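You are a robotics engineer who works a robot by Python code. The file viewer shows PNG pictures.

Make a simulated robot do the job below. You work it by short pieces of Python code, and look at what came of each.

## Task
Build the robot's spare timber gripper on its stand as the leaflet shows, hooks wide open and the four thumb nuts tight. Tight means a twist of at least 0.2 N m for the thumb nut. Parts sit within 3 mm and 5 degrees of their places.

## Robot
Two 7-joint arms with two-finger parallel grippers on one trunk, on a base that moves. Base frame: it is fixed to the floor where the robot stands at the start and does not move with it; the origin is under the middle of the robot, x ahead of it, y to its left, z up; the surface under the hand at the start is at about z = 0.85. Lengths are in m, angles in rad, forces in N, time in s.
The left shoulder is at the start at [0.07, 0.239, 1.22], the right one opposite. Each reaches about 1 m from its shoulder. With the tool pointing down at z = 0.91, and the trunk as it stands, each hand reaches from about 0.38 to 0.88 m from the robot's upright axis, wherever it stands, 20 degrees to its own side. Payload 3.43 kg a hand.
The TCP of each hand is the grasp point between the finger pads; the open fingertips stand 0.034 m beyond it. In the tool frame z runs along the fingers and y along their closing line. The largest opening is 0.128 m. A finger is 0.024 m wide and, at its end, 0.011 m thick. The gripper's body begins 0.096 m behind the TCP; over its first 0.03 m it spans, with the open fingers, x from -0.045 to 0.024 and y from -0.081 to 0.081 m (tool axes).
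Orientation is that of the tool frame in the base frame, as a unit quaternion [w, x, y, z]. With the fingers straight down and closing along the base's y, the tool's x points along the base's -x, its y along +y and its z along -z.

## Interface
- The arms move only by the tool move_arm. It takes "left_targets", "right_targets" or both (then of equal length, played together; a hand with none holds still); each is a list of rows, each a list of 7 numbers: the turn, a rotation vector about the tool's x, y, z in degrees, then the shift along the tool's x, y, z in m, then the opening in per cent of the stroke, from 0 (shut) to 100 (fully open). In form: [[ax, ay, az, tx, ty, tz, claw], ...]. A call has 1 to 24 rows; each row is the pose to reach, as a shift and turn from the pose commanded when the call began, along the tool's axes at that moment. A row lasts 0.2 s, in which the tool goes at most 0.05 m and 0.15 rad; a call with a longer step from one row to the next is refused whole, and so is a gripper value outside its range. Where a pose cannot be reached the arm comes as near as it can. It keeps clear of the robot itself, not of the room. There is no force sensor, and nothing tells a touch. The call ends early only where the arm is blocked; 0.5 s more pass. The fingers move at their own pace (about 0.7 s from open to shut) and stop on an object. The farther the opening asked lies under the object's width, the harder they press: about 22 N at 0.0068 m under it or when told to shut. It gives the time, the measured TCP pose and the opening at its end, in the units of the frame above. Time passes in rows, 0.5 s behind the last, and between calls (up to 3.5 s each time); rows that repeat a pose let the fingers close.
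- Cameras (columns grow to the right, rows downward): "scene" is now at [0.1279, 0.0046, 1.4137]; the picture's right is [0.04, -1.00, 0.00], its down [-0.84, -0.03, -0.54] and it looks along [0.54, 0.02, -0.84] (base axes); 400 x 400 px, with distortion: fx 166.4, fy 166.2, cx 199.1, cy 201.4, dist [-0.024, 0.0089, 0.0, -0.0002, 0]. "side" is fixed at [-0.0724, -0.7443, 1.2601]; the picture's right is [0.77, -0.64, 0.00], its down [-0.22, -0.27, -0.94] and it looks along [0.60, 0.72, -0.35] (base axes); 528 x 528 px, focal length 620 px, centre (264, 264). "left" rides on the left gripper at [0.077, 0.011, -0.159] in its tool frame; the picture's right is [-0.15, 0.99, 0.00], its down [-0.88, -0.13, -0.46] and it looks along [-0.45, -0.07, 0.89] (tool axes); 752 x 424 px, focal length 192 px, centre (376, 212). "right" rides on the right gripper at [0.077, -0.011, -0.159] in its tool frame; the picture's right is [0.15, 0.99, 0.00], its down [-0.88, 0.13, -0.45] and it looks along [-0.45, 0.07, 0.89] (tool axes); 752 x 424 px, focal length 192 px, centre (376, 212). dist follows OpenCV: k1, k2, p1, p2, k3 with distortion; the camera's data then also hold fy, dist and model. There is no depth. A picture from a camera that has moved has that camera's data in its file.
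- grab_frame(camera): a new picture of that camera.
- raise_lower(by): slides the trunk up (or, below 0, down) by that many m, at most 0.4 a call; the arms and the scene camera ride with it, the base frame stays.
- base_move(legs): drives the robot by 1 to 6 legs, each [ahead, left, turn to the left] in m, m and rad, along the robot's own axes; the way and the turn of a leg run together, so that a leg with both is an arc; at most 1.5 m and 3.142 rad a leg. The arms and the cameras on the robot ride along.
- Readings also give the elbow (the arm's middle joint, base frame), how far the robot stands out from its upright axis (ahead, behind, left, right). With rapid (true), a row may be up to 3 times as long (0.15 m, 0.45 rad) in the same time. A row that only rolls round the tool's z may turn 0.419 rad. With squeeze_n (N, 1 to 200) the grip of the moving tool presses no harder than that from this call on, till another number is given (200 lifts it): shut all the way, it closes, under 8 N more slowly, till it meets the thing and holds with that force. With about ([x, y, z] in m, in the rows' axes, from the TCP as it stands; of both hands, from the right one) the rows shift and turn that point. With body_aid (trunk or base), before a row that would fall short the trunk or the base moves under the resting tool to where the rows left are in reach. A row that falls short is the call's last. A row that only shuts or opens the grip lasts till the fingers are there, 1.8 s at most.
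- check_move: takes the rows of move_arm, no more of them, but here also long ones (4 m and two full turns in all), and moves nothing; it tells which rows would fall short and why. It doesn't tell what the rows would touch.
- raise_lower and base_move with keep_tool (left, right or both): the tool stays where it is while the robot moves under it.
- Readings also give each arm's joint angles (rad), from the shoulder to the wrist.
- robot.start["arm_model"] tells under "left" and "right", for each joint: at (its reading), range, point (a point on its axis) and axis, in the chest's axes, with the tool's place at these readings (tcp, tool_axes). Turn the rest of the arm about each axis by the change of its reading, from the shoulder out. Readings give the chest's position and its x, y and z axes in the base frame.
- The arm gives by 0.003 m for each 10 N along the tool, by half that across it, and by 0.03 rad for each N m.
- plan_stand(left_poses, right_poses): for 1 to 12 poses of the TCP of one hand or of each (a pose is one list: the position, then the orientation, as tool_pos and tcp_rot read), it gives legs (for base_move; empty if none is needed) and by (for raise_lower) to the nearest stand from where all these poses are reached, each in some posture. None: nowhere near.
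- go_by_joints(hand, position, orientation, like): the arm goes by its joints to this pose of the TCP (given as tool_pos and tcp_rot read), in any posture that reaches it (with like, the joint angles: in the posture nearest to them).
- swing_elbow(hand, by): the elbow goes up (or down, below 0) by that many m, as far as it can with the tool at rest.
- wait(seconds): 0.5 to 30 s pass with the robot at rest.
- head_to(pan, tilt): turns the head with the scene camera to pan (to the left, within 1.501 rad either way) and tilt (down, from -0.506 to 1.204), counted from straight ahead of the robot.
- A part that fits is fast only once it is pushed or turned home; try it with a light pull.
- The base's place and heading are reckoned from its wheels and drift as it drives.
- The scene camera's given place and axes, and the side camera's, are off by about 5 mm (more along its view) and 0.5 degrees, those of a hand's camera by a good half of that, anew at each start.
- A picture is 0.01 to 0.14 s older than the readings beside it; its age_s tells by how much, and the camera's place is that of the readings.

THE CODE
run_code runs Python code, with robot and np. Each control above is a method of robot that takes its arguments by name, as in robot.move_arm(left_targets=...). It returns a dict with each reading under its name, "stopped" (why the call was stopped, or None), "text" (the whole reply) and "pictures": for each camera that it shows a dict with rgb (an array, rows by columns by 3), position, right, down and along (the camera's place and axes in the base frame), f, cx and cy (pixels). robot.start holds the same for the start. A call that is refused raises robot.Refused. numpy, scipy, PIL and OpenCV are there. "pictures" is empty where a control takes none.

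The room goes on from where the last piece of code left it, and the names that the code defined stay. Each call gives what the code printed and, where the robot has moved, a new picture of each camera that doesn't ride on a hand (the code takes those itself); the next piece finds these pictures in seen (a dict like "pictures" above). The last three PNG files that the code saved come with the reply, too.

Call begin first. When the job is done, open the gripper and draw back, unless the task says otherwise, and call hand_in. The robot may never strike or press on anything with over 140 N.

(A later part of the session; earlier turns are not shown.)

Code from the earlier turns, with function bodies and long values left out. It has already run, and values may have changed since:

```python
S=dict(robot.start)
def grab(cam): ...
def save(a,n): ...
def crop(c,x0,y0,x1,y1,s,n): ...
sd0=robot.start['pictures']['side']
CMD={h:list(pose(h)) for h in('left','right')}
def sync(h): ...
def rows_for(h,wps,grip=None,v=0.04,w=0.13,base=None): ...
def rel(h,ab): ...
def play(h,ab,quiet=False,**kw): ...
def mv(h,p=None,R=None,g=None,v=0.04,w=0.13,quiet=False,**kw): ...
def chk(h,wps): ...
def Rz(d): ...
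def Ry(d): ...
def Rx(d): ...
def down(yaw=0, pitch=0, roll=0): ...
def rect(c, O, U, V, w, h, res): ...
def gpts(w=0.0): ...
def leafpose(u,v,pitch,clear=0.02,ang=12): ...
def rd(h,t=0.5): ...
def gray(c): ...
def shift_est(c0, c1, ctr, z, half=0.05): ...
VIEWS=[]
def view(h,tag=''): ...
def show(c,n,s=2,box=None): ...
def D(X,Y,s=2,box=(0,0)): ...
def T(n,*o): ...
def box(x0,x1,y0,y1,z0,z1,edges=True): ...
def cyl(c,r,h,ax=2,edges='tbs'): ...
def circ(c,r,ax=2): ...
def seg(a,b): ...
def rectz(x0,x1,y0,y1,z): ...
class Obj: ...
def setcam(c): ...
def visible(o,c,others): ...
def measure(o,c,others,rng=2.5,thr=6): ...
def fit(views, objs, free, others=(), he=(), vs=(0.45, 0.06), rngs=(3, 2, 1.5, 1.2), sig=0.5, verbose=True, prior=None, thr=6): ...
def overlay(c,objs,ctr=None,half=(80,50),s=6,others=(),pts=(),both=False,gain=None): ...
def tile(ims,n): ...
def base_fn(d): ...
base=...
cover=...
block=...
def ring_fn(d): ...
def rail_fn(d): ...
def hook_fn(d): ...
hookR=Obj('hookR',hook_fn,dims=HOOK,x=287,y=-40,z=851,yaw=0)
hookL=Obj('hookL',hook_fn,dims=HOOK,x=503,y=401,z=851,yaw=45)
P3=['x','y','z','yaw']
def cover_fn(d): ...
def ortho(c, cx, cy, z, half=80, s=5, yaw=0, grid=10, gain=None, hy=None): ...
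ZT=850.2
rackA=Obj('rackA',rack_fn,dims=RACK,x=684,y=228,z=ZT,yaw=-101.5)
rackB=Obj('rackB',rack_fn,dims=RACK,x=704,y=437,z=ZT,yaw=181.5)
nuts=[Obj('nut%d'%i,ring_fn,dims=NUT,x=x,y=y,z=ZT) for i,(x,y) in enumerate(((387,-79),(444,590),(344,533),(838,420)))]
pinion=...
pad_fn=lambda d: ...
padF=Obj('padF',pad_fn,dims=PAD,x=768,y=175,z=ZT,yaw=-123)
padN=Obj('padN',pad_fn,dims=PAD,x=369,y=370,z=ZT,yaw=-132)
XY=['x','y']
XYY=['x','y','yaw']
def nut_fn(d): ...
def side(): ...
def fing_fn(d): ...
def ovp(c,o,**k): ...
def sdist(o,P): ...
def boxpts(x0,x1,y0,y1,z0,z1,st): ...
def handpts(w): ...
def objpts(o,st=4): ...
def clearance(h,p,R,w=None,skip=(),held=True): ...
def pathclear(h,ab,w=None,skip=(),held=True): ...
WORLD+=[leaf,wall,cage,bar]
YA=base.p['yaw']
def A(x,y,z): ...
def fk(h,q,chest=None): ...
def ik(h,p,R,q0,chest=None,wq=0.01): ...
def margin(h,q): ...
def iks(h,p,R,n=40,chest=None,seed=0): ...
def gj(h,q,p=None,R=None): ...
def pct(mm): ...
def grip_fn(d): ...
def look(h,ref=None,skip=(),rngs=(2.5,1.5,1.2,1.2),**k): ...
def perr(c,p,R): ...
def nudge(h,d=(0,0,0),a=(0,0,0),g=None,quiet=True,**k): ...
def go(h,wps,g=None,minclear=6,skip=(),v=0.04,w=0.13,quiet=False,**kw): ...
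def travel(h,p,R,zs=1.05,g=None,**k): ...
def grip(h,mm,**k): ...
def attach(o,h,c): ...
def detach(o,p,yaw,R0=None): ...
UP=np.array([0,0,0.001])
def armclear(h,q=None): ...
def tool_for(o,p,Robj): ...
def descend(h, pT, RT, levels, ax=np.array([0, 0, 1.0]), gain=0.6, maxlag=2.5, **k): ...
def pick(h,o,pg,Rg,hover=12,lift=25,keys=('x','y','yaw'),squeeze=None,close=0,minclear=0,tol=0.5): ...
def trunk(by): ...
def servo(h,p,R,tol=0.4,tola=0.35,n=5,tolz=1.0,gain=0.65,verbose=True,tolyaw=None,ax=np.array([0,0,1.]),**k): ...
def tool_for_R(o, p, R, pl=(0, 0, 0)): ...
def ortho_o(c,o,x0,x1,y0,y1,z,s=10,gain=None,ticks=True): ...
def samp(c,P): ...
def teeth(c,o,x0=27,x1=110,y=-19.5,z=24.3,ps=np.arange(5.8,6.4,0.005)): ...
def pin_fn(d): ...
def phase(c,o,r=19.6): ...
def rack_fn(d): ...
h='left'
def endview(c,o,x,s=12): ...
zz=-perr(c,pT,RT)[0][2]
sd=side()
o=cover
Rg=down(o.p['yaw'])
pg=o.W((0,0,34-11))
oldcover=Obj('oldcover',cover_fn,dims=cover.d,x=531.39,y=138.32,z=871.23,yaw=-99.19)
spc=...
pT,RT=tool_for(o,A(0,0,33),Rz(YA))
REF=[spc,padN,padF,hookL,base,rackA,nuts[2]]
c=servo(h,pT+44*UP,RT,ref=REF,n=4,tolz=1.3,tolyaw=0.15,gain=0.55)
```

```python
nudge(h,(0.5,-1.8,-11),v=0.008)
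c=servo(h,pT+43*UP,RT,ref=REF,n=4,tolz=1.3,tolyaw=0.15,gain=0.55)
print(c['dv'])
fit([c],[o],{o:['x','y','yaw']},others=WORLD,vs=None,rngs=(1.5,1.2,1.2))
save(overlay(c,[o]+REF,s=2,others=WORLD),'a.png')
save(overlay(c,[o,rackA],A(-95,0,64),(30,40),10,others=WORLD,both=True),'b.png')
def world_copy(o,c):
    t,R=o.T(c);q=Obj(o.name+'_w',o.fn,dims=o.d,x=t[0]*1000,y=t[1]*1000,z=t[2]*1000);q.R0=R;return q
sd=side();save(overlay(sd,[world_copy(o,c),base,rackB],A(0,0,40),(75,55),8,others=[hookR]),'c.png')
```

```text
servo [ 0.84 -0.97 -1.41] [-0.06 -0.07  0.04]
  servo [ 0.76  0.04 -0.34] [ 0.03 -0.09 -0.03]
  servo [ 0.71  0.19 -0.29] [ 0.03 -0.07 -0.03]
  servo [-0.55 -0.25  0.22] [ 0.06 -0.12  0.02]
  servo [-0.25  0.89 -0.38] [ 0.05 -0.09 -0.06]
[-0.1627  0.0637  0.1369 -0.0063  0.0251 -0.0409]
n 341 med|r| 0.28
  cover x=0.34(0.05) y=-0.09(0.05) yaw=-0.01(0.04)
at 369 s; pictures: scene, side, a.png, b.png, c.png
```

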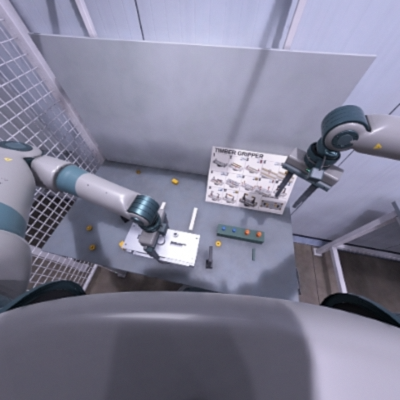

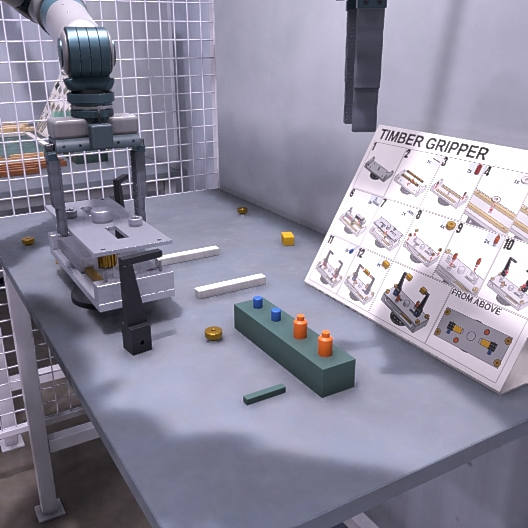

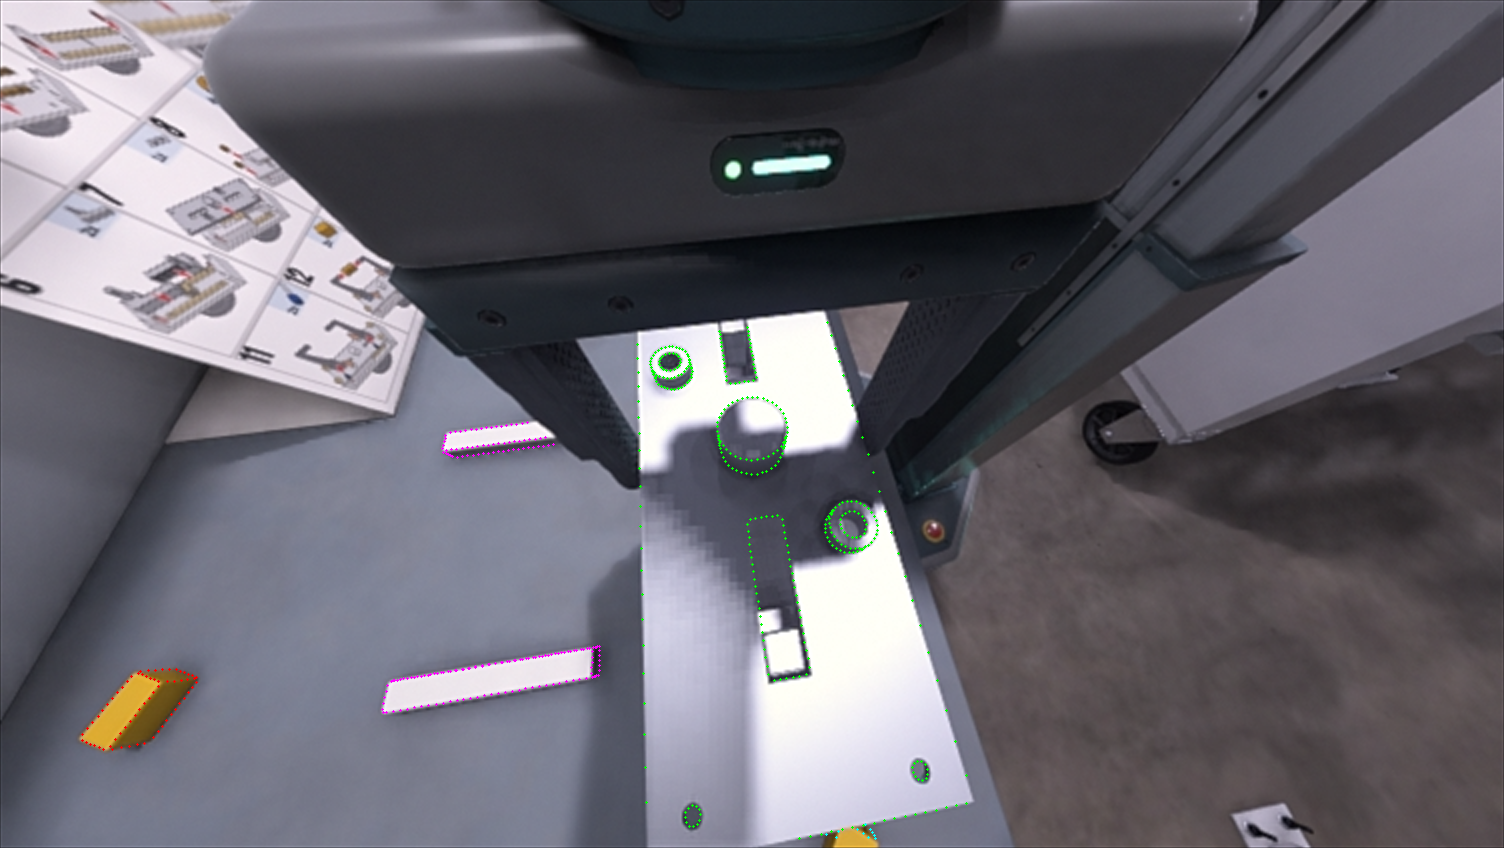

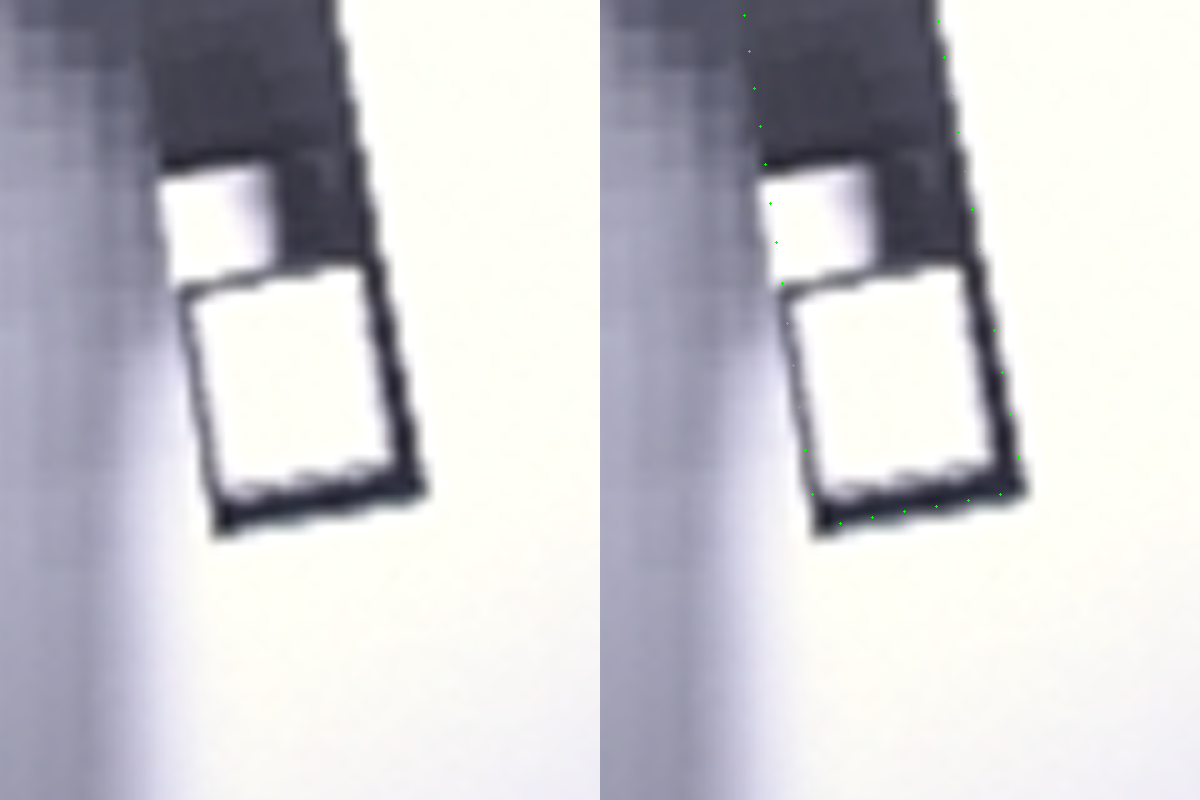

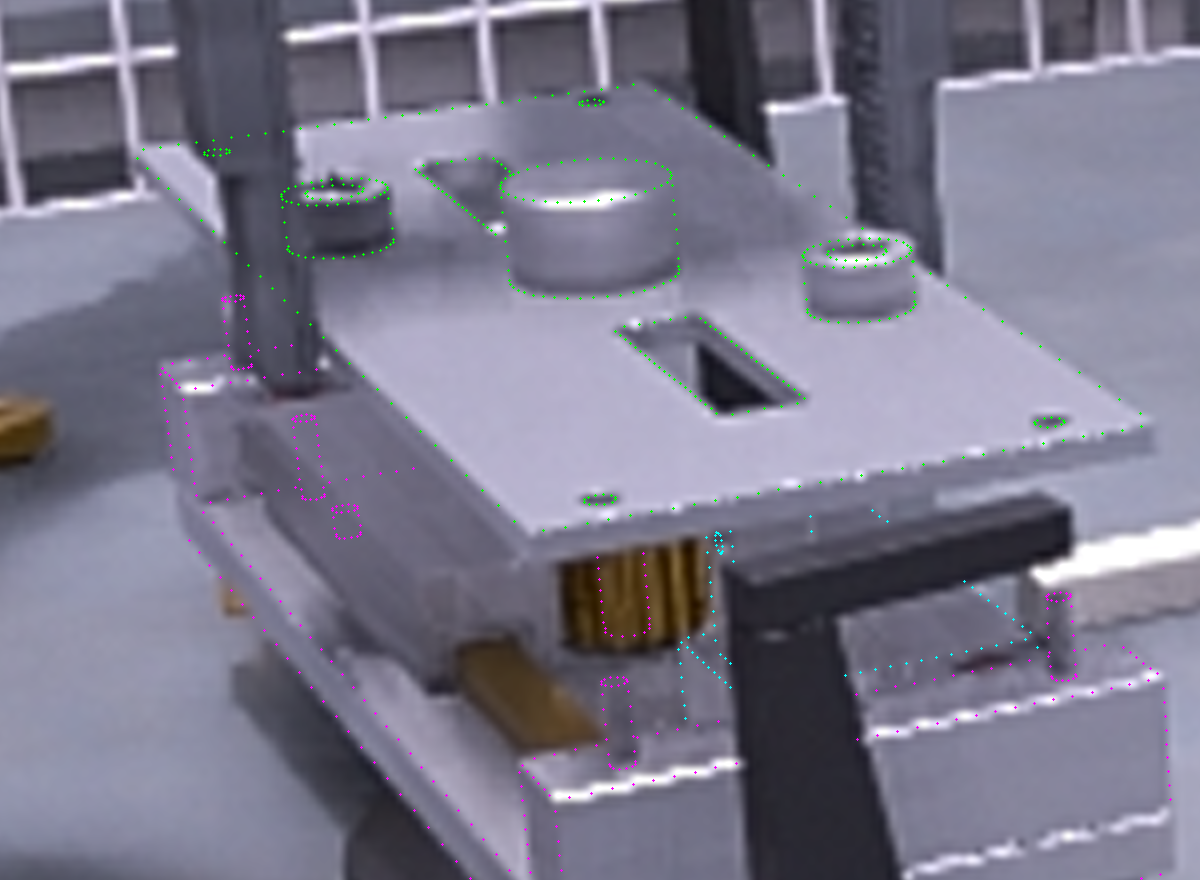

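```python
pT,RT=tool_for(o,A(0,0,33),Rz(YA))
REF=[spc,padN,padF,base,rackA]
c,lag=descend(h,pT,RT,[41,39,37,35,32,28,24,21],ref=REF,gain=0.5,maxlag=2.6)
fit([c],[o],{o:['x','y','yaw','ry']},others=WORLD,vs=None,rngs=(1.5,1.2,1.2));o.p.update(x=0.34,y=-0.08,yaw=-0.02,ry=0)
c=servo(h,pT+19.5*UP,RT,ref=REF,n=4,tolz=1.3,tolyaw=0.12,gain=0.5,tol=0.4)
save(tile([overlay(c,[o],A(-139,s*42,50),(20,20),12,others=WORLD,pts=[A(-139.2,s*42,42.4)]) for s in(1,-1)],2),'b.png')
sd=side();save(overlay(sd,[world_copy(o,c),base],A(0,0,40),(75,55),8,others=[hookR,rackA,rackB]),'c.png')
```

```text
aim 41.0 at 41.48 lag 0.48 lat [-0.13  0.52  0.  ] ang [-0.04 -0.14 -0.01] w 0.1157
  aim 39.0 at 39.21 lag 0.21 lat [-0.05  0.48  0.  ] ang [-0.1  -0.06  0.01] w 0.1157
  aim 37.0 at 38.33 lag 1.33 lat [-0.29 -0.1   0.  ] ang [ 0.04 -0.11  0.01] w 0.1157
  aim 35.0 at 35.06 lag 0.06 lat [ 0.06 -0.4   0.  ] ang [ 0.02 -0.1   0.01] w 0.1157
  aim 32.0 at 32.98 lag 0.98 lat [-0.11  0.06  0.  ] ang [ 0.09 -0.14 -0.03] w 0.1157
  aim 28.0 at 29.27 lag 1.27 lat [0.58 0.54 0.  ] ang [ 0.03 -0.13 -0.01] w 0.1157
  aim 24.0 at 23.80 lag -0.20 lat [0.28 0.4  0.  ] ang [ 0.03 -0.13 -0.05] w 0.1157
  aim 21.0 at 21.61 lag 0.61 lat [-0.23 -0.05  0.  ] ang [ 0.08 -0.18 -0.05] w 0.1157
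n 336 med|r| 0.24
  cover x=0.44(0.07) y=-0.10(0.05) yaw=-0.01(0.04) ry=-0.15(0.08)
  servo [-0.22 -0.05 -2.11] [ 0.08 -0.18 -0.05]
  servo [ 0.6  -0.21  0.31] [ 0.05  0.02 -0.01]
  servo [ 0.77 -0.44  0.07] [ 0.06 -0.05 -0.02]
  servo [ 0.8  -0.27 -0.1 ] [ 0.06 -0.04 -0.03]
  servo [-0.52  0.19 -0.11] [-0.05 -0.13 -0.01]
at 376 s; pictures: scene, side, b.png, c.png
```

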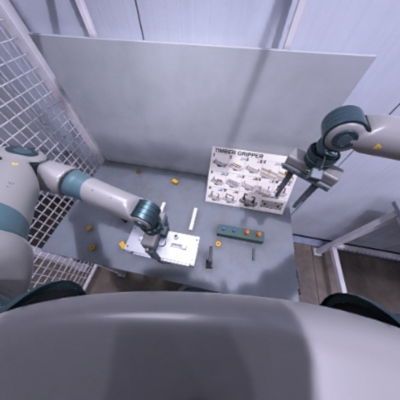

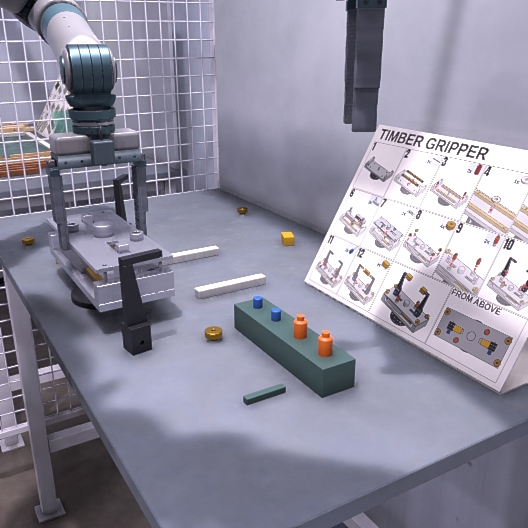

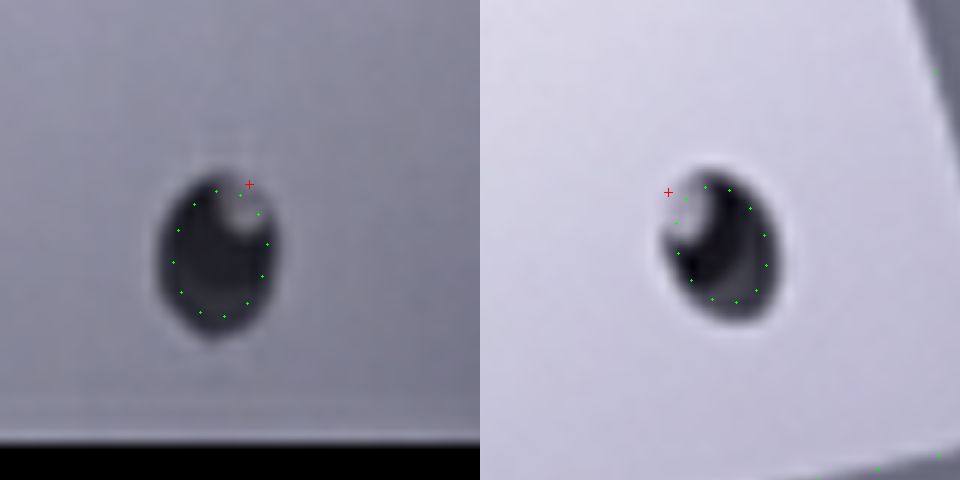

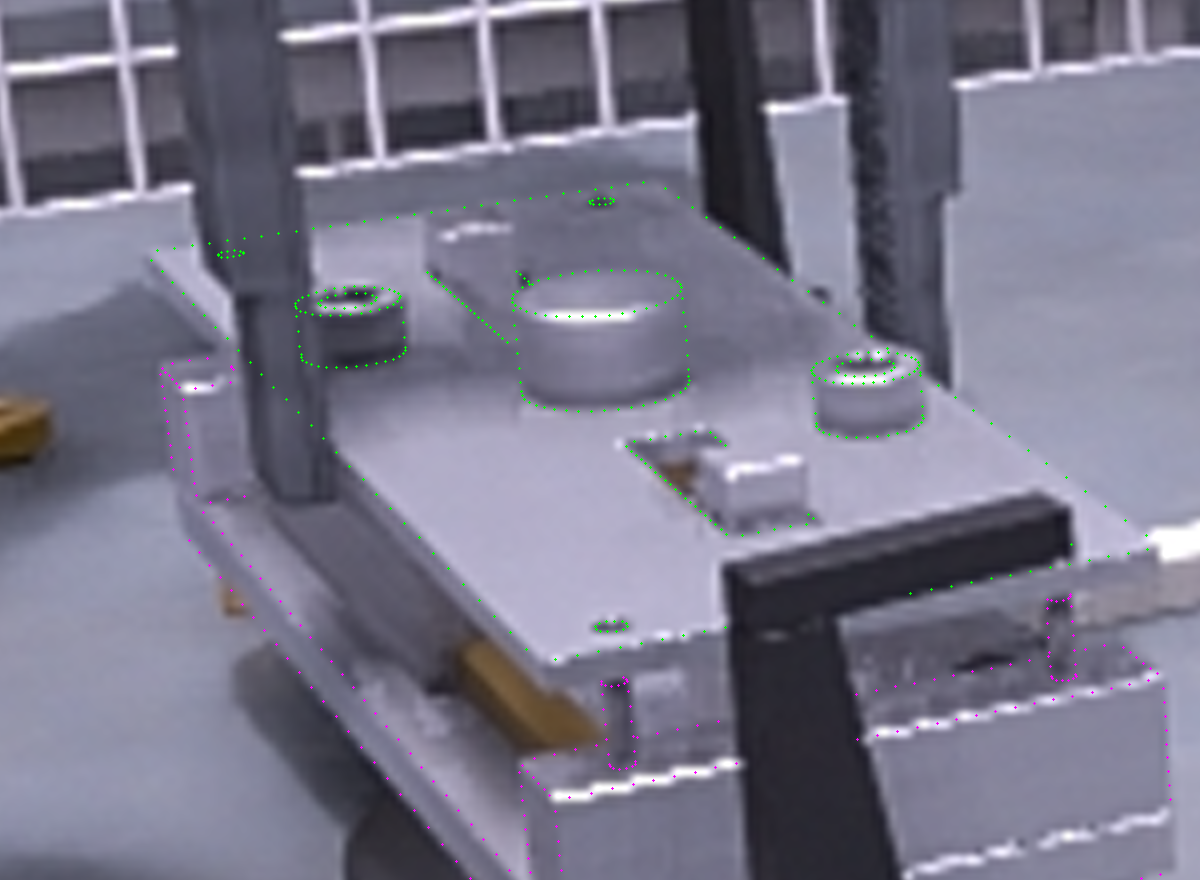

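```python
c,lag=descend(h,pT,RT,[17.5,15.5,13,10,6,3,1,-1,-3,-4.5],ref=REF,gain=0.5,maxlag=2.8)
fit([c],[o],{o:['x','y','z','yaw','ry']},others=WORLD,vs=None,rngs=(1.5,1.2,1.2))
print(base.L(o.T(c)[0]))
sd=side();save(overlay(sd,[world_copy(o,c),base],A(0,0,40),(75,55),8,others=[hookR,rackA,rackB]),'c.png')
```

```text
aim 17.5 at 18.19 lag 0.69 lat [-0.83  0.58  0.  ] ang [ 0.   -0.08 -0.01] w 0.1157
  aim 15.5 at 15.60 lag 0.10 lat [-0.29 -0.41  0.  ] ang [ 0.08 -0.11 -0.07] w 0.1157
  aim 13.0 at 12.91 lag -0.09 lat [ 0.41 -0.12  0.  ] ang [-0.04 -0.11 -0.05] w 0.1157
  aim 10.0 at 11.03 lag 1.03 lat [ 0.37 -0.11  0.  ] ang [ 0.   -0.16 -0.  ] w 0.1157
  aim 6.0 at 6.98 lag 0.98 lat [-0.33  0.66  0.  ] ang [-0.02 -0.13 -0.06] w 0.1157
  aim 3.0 at 3.28 lag 0.28 lat [ 0.1  -0.09  0.  ] ang [ 0.02 -0.09  0.02] w 0.1157
  aim 1.0 at 0.84 lag -0.16 lat [1.35 0.07 0.  ] ang [ 0.01 -0.09 -0.04] w 0.1157
  aim -1.0 at -0.32 lag 0.68 lat [-0.38  0.06  0.  ] ang [ 0.02 -0.   -0.03] w 0.1157
  aim -3.0 at -0.50 lag 2.50 lat [-0.68  0.31  0.  ] ang [-0.01  0.04 -0.09] w 0.1158
  aim -4.5 at -0.52 lag 3.98 lat [-0.7   0.22  0.  ] ang [-0.01  0.02 -0.07] w 0.1158
  lagging
n 335 med|r| 0.27
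  cover x=0.34(0.08) y=-0.05(0.05) z=23.10(0.14) yaw=-0.04(0.04) ry=0.00(0.11)
[ 0.0954  0.7662 32.3811]
at 381 s; pictures: scene, side, c.png
```

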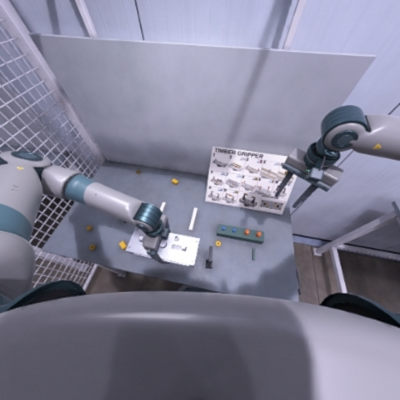

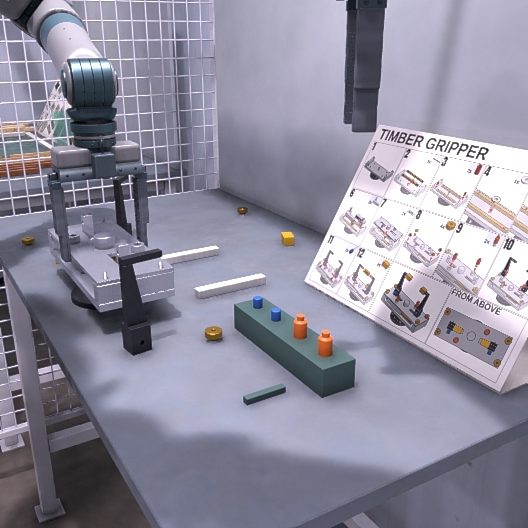

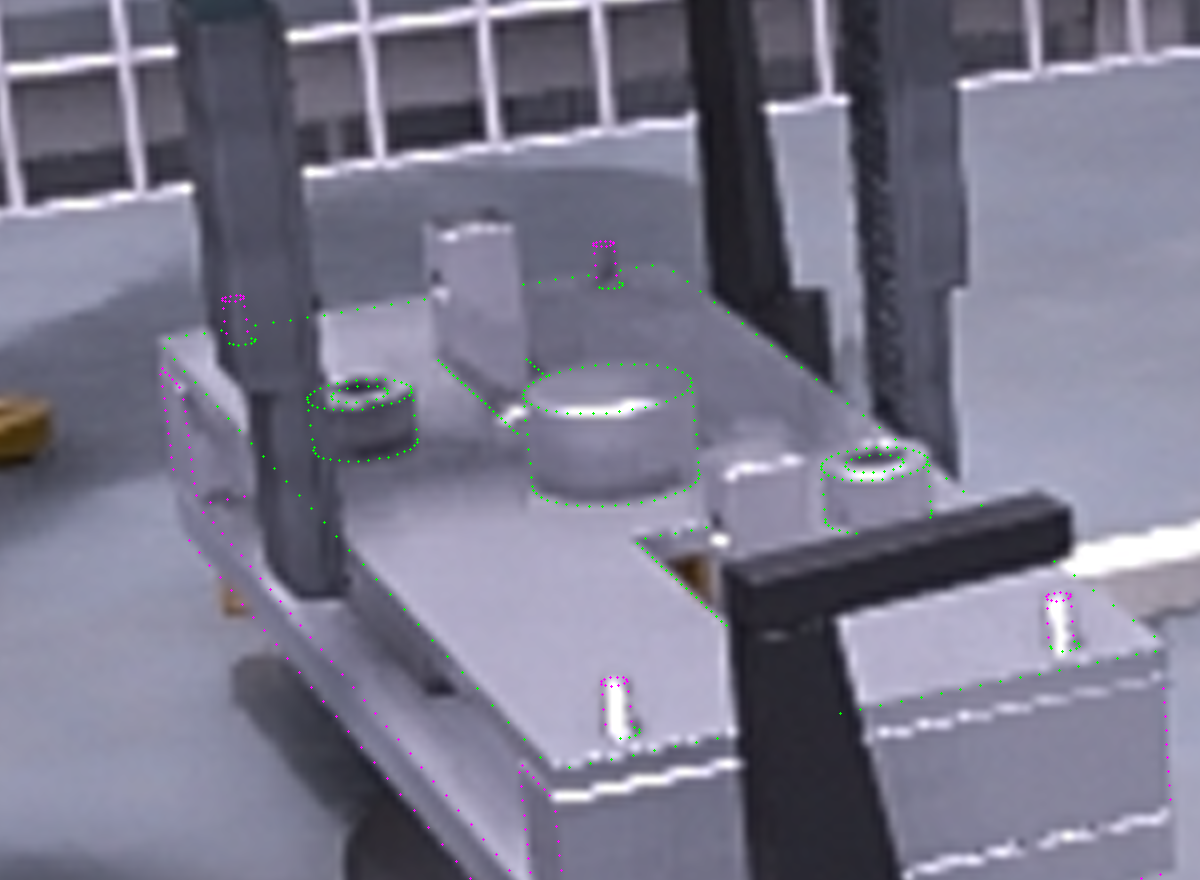

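```python
nudge(h,(0,0,3.5));grip(h,128);detach(o,A(0,0.5,32.6),YA)
nudge(h,(0,0,25),v=0.012);nudge(h,(0,0,35))
REF=[spc,padN,padF,base,cover,hookL,hookR]
NV=[look(h,ref=REF)]
for p,y in((A(-60,40,115),YA),(A(-60,110,115),YA+90),(A(60,110,115),YA+90),(A(100,60,120),YA+150)):
    go(h,[(p,down(y))],g=pct(30),quiet=True);NV.append(look(h,ref=REF))
sd=side();NV.append(sd)
fit(NV,[cover,base,rackA,rackB,spc,hookR,hookL,block],{cover:P3,base:['sh'],rackA:P3+['hz','hr'],rackB:P3},others=WORLD,rngs=(1.5,1.2,1.2))
for q in(cover,rackA,rackB): print(q.name,base.L(q.local()[0]),q.p['yaw']-YA)
save(overlay(NV[2],[cover,base,rackA,rackB],s=2,others=WORLD),'a.png')
save(overlay(sd,[cover,base,rackA,rackB],A(0,0,40),(75,55),8,others=WORLD,both=False),'c.png')
```

```text
n 6277 med|r| 0.20
  cover x=349.12(0.03) y=167.90(0.04) z=935.26(0.06) yaw=-99.19(0.02)
  base sh=16.34(0.14)
  rackA x=364.00(0.06) y=261.27(0.09) z=903.00(0.22) yaw=-99.30(0.19) hz=48.88(0.50) hr=1.99(0.36)
  rackB x=333.92(0.07) y=74.20(0.11) z=902.31(0.19) yaw=81.26(0.55)
cover [-0.0551  0.1414 33.1653] 0.0016498752113847104
rackA [-94.6034  -0.079    0.9056] -0.11041024753357931
rackB [94.8681  0.0976  0.2215] 180.44780604114678
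at 393 s; pictures: scene, side, a.png, c.png
```

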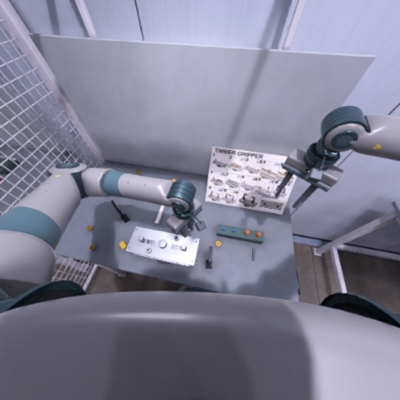

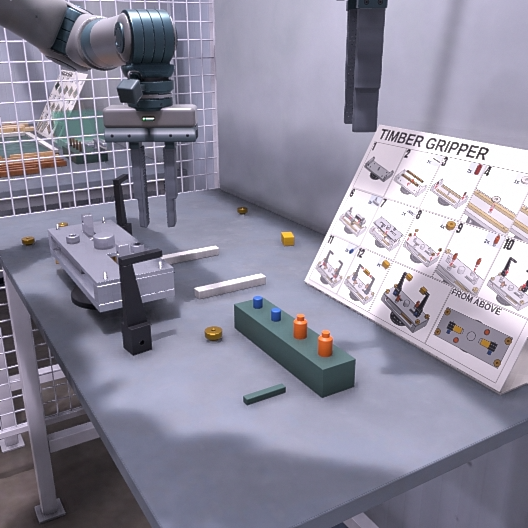

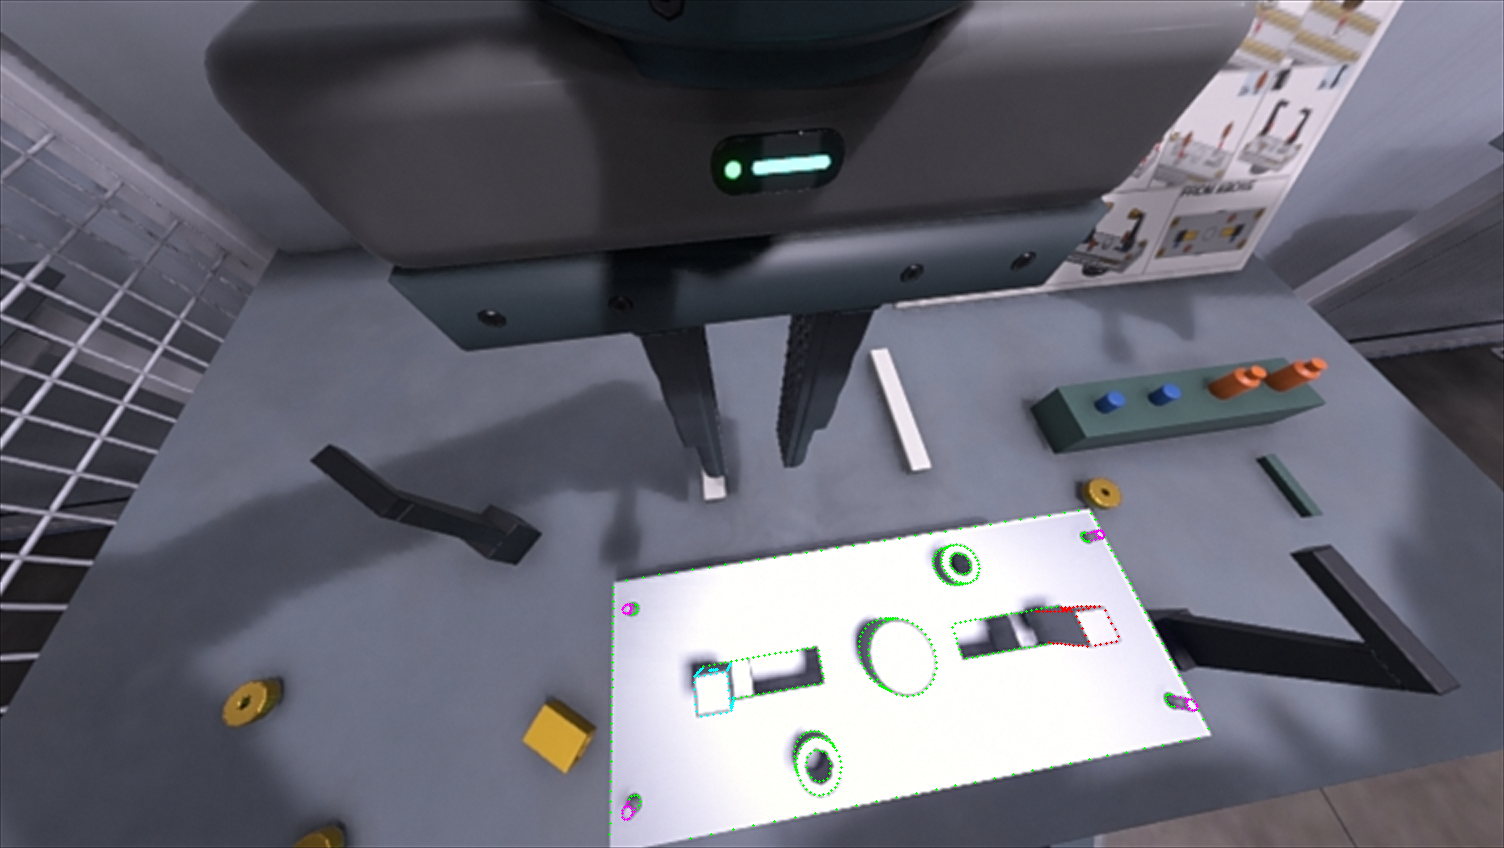

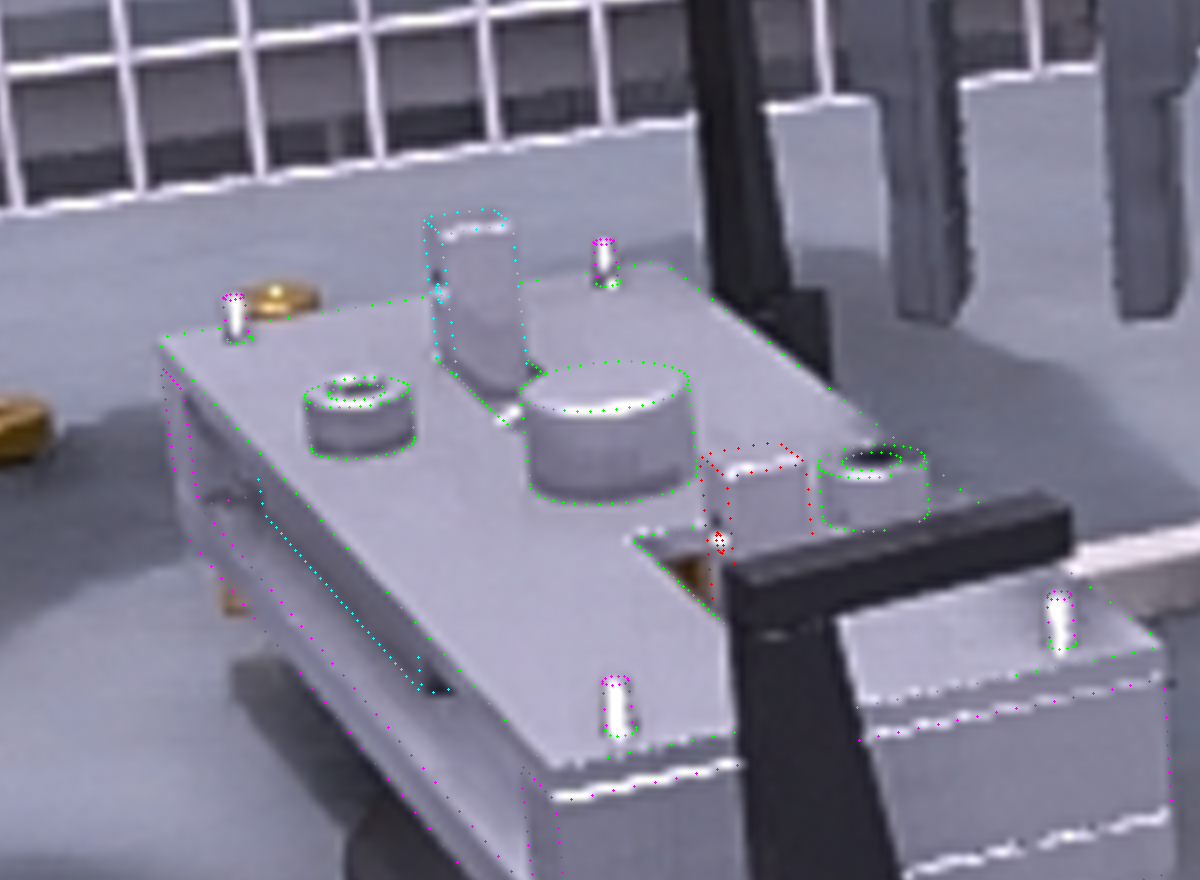

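```python
def refs(c,n=7,skip=()):
    L=[o for o in WORLD if o.frame=='w' and o not in skip and o.name not in('leaf','wall','cage','bar','pinion','washer','rail1','rail2','red0','red1','rackA','rackB') and not getattr(o,'noref',False)]
    L.sort(key=lambda o:np.linalg.norm(o.local()[0]-c['TP'])-(0.25 if o.name in('base','cover','block') else 0))
    return L[:n]
o=nuts[0];Rg=down(YA+90);pg=o.W((0,0,34+2.5))
go(h,[(np.r_[CMD[h][0][:2],1.05],None),(np.r_[pg[:2],1.05],Rg),(pg+40*UP,Rg)],g=pct(38));print(armclear(h),clearance(h,pg,Rg)[:4])
c=look(h,skip=[o]);fit([c],[o],{o:XY},others=WORLD,vs=None,rngs=(1.5,1.2))
pg=o.W((0,0,34+2.5))
c=pick(h,o,pg,Rg,hover=14,keys=XY,lift=20,tol=0.4)
save(overlay(c,[o],c['TP']+c['TR']@[0.0,0,0.03],(30,30),12,both=True),'a.png')
for nm,s in(('FR',(139.2,42)),('NR',(139.2,-42)),('FL',(-139.2,42)),('NL',(-139.2,-42))):
    p=A(s[0],s[1],75)
    print(nm,chk(h,[(p+60*UP,down(-9)),(p,down(30))]+[(p,down(y)) for y in(-60,-150,-240,-270)])['text'])
```

```text
clear [(30.0, 'block'), (30.7, 'nut0'), (36.9, 'rackB')]
left at [ 0.3845 -0.0778  0.9261] err mm [-4.   0.4 -0.6] deg [ 0.25  0.21 -0.1 ] w 0.0386
[(81, 'hookR'), (138, 'base'), (140, 'cover')] [(2.5, 'table'), (6.8, 'nut0'), (29.7, 'block'), (33.5, 'hookR')]
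n 77 med|r| 0.20
  nut0 x=388.34(0.13) y=-78.13(0.12)
clear [(7.9, 'nut0'), (16.5, 'table'), (29.7, 'block')]
left at [ 0.3855 -0.0766  0.8997] err mm [-2.8  1.5 -1. ] deg [ 0.13  0.22 -0.1 ] w 0.0386
  servo [ 1.9  -1.3   1.01] [-0.15 -0.05  0.22]
  servo [ 0.2  -0.11 -0.72] [-0.1  -0.08  0.15]
at grasp [ 0.3317 -0.3622 -0.508 ] [-0.0709 -0.0627  0.114 ]
gripped 24.400000000000002 [ 0.3947 -0.3626 -0.3952] [-0.124  -0.112   0.1136]
expected [-0.53 -0.36 36.89] w 0.0244
n 73 med|r| 0.27
  nut0 x=-0.80(0.13) y=-0.12(0.11)
FR left hand would fall short: row 5, 6 (row 5: joint 6, 7 at its end (1 is at the shoulder); short by 0.001 m and 0.506 rad; another posture of the arm reaches the last pose; with body_aid the robot looks for a place from which the rows are in reach)
NR left hand would fall short: row 5, 6 (row 5: joint 6, 7 at its end (1 is at the shoulder); short by 0.002 m and 0.75 rad; another posture of the arm reaches the last pose; with body_aid the robot looks for a place from which the rows are in reach)
FL every row is in reach
NL every row is in reach
at 400 s; pictures: scene, side, a.png
```

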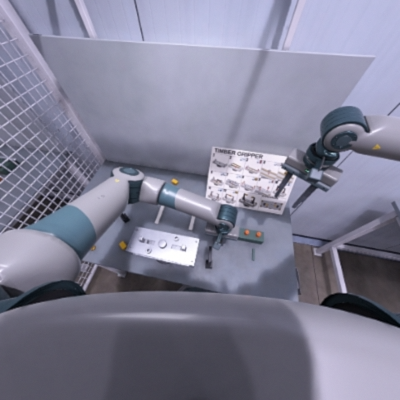

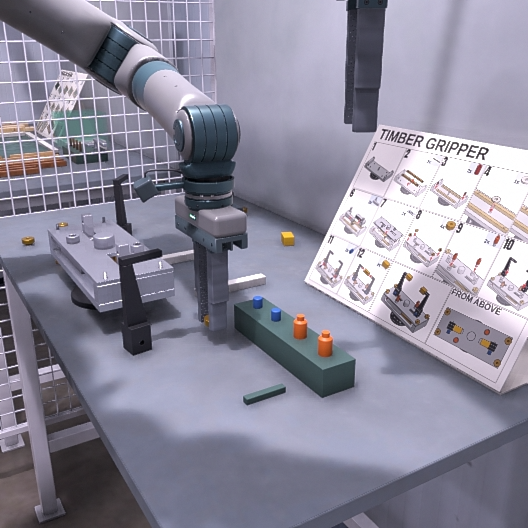

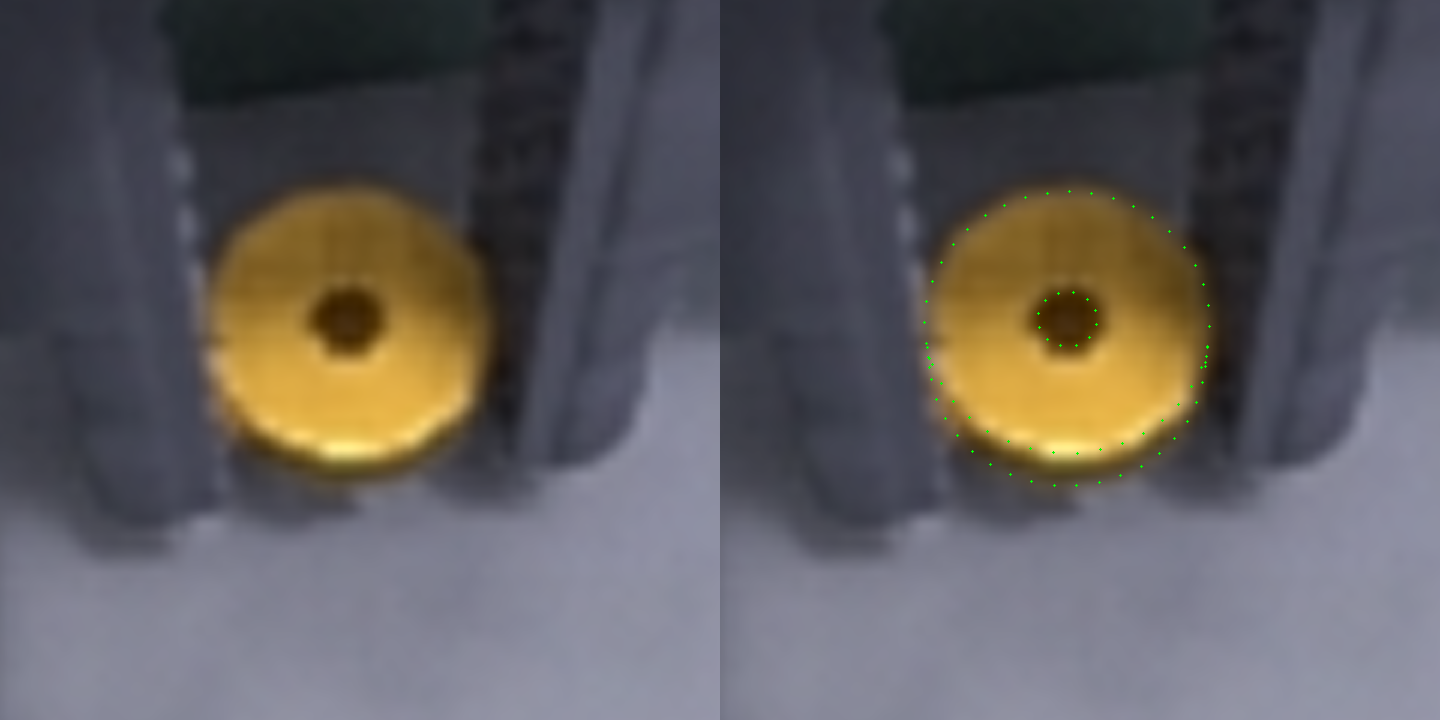

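```python
o.p.update(x=-0.65)
STUD={'FR':(139.1,42),'NR':(139.1,-42),'FL':(-139.1,42),'NL':(-139.1,-42)}
ZC=33.0
ps=A(*STUD['FR'],ZC)
RT=down(YA+90);pT,_=tool_for_R(o,ps,RT)
r=go(h,[(np.r_[CMD[h][0][:2],1.0],None),(np.r_[pT[:2],1.0],RT),(pT+18*UP,RT)],minclear=5)
print(S['left_joint angles'],[l for l in r['text'].split('\n') if 'allow' in l],armclear(h))
REF=[base,cover,spc,block,hookR]
c=look(h,ref=REF);print(perr(c,pT+18*UP,RT))
save(overlay(c,[o]+REF,s=2,others=WORLD),'a.png')
```

```text
clear [(9.2, 'base'), (17.8, 'cover'), (24.9, 'hookR')]
left at [0.3654 0.0242 0.9903] err mm [-2.2  0.1  0.3] deg [ 0.25  0.21 -0.1 ] w 0.0244
[1.183, 0.325, -1.843, 2.176, 1.042, -1.477, 1.766] ["left joints allow a turn about the tool's z of: [5.236, -1.571]"] [(139, 'hookR'), (172, 'base'), (182, 'cover')]
(array([1.6674, 0.367 , 0.1859]), array([-0.2112, -0.1967,  0.13  ]))
at 402 s; pictures: scene, side, a.png
```

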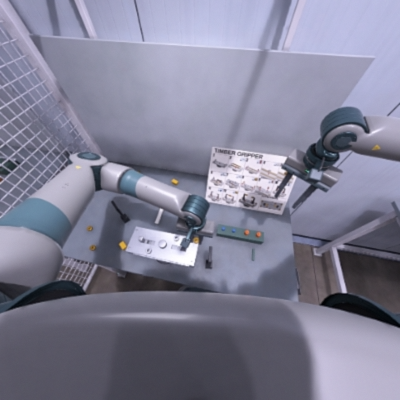

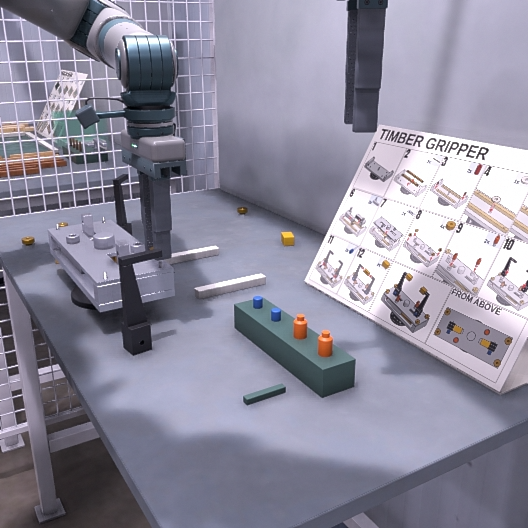

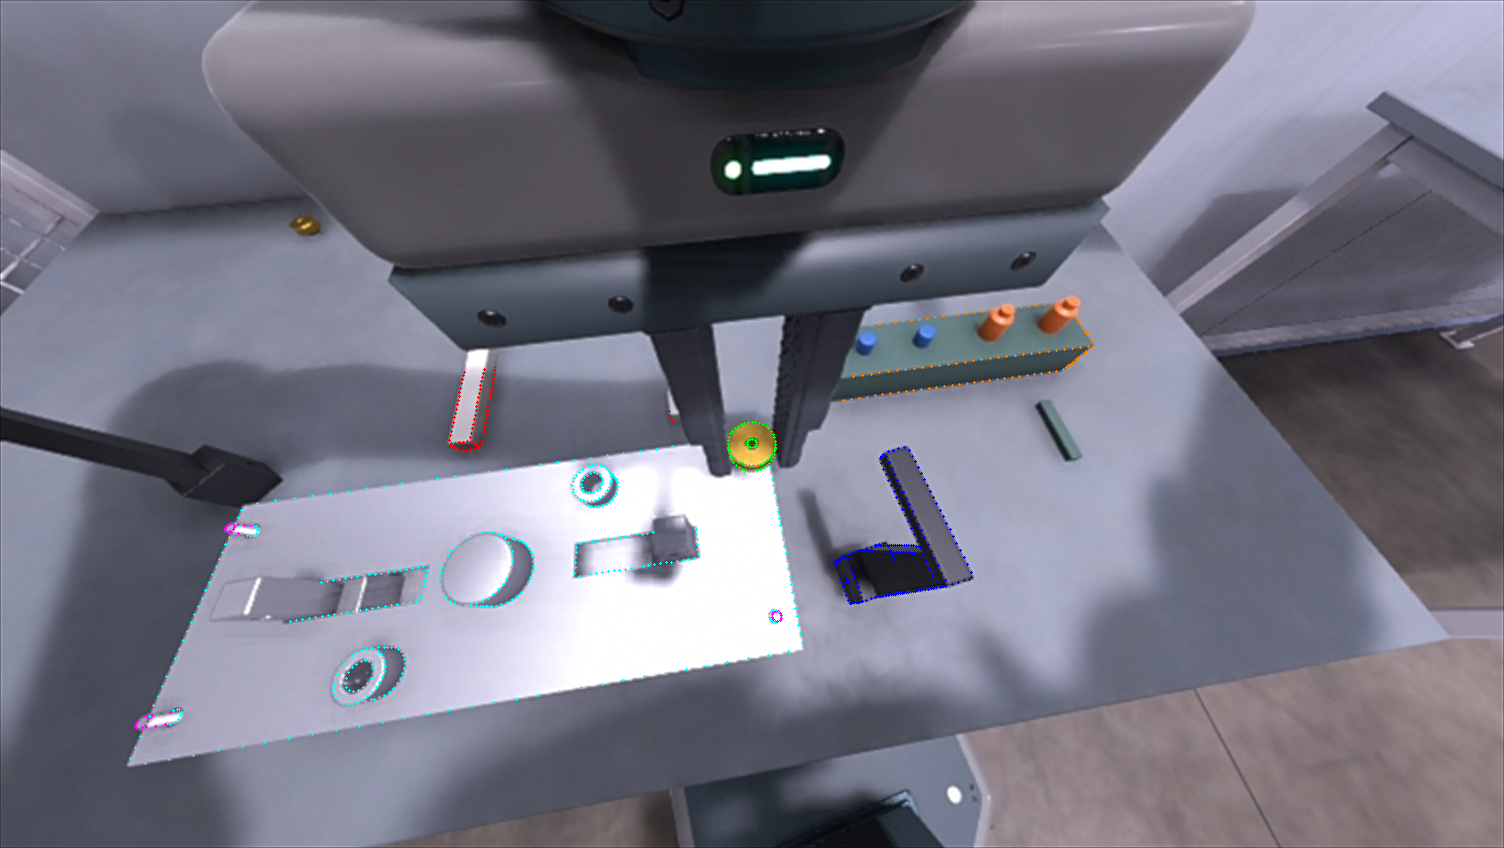

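```python
Y0=25
RT=down(Y0);pT,_=tool_for_R(o,ps,RT)
mv(h,CMD[h][0]+np.array([0.0012,0,-0.002]),RT)
c=servo(h,pT+13.5*UP,RT,ref=REF,n=6,tolz=1.3,tol=0.35,gain=0.55)
c,lag=descend(h,pT,RT,[11.5,10,8.5,7,5.5,4,2.5],ref=REF,gain=0.5,maxlag=2.0)
fit([c],[o],{o:XY},others=WORLD,vs=None,rngs=(1.5,1.2))
save(overlay(c,[o],c['TP']+c['TR']@[0.0,0,0.03],(30,30),12,both=True),'a.png')
sd=side();save(overlay(sd,[],ps+10*UP,(30,25),14),'c.png')
```

```text
left at [0.3672 0.0259 0.9893] err mm [-1.6  1.8  1.3] deg [ 0.2   0.16 -0.04] w 0.0244
  servo [ 0.19 -1.15 -3.08] [-0.14 -0.12  0.03]
  servo [ 0.27 -0.86 -0.52] [-0.12 -0.18  0.15]
  servo [ 0.22 -0.88 -0.28] [-0.12 -0.17  0.15]
  servo [ 0.25  0.12 -0.55] [-0.14 -0.17  0.11]
  aim 11.5 at 11.59 lag 0.09 lat [0.13 0.22 0.  ] ang [-0.12 -0.21  0.14] w 0.0244
  aim 10.0 at 10.74 lag 0.74 lat [0.21 0.17 0.  ] ang [-0.12 -0.2   0.14] w 0.0244
  aim 8.5 at 8.94 lag 0.44 lat [0.25 0.2  0.  ] ang [-0.14 -0.15  0.15] w 0.0244
  aim 7.0 at 7.23 lag 0.23 lat [-0.72  0.02  0.  ] ang [-0.1  -0.26  0.11] w 0.0241
  aim 5.5 at 6.31 lag 0.81 lat [0.14 0.01 0.  ] ang [-0.14 -0.08  0.11] w 0.0241
  aim 4.0 at 6.03 lag 2.03 lat [ 0.13 -0.08  0.  ] ang [-0.14 -0.01  0.25] w 0.0241
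  lagging
n 75 med|r| 0.23
  nut0 x=-0.49(0.11) y=0.02(0.11)
at 408 s; pictures: scene, side, a.png, c.png
```

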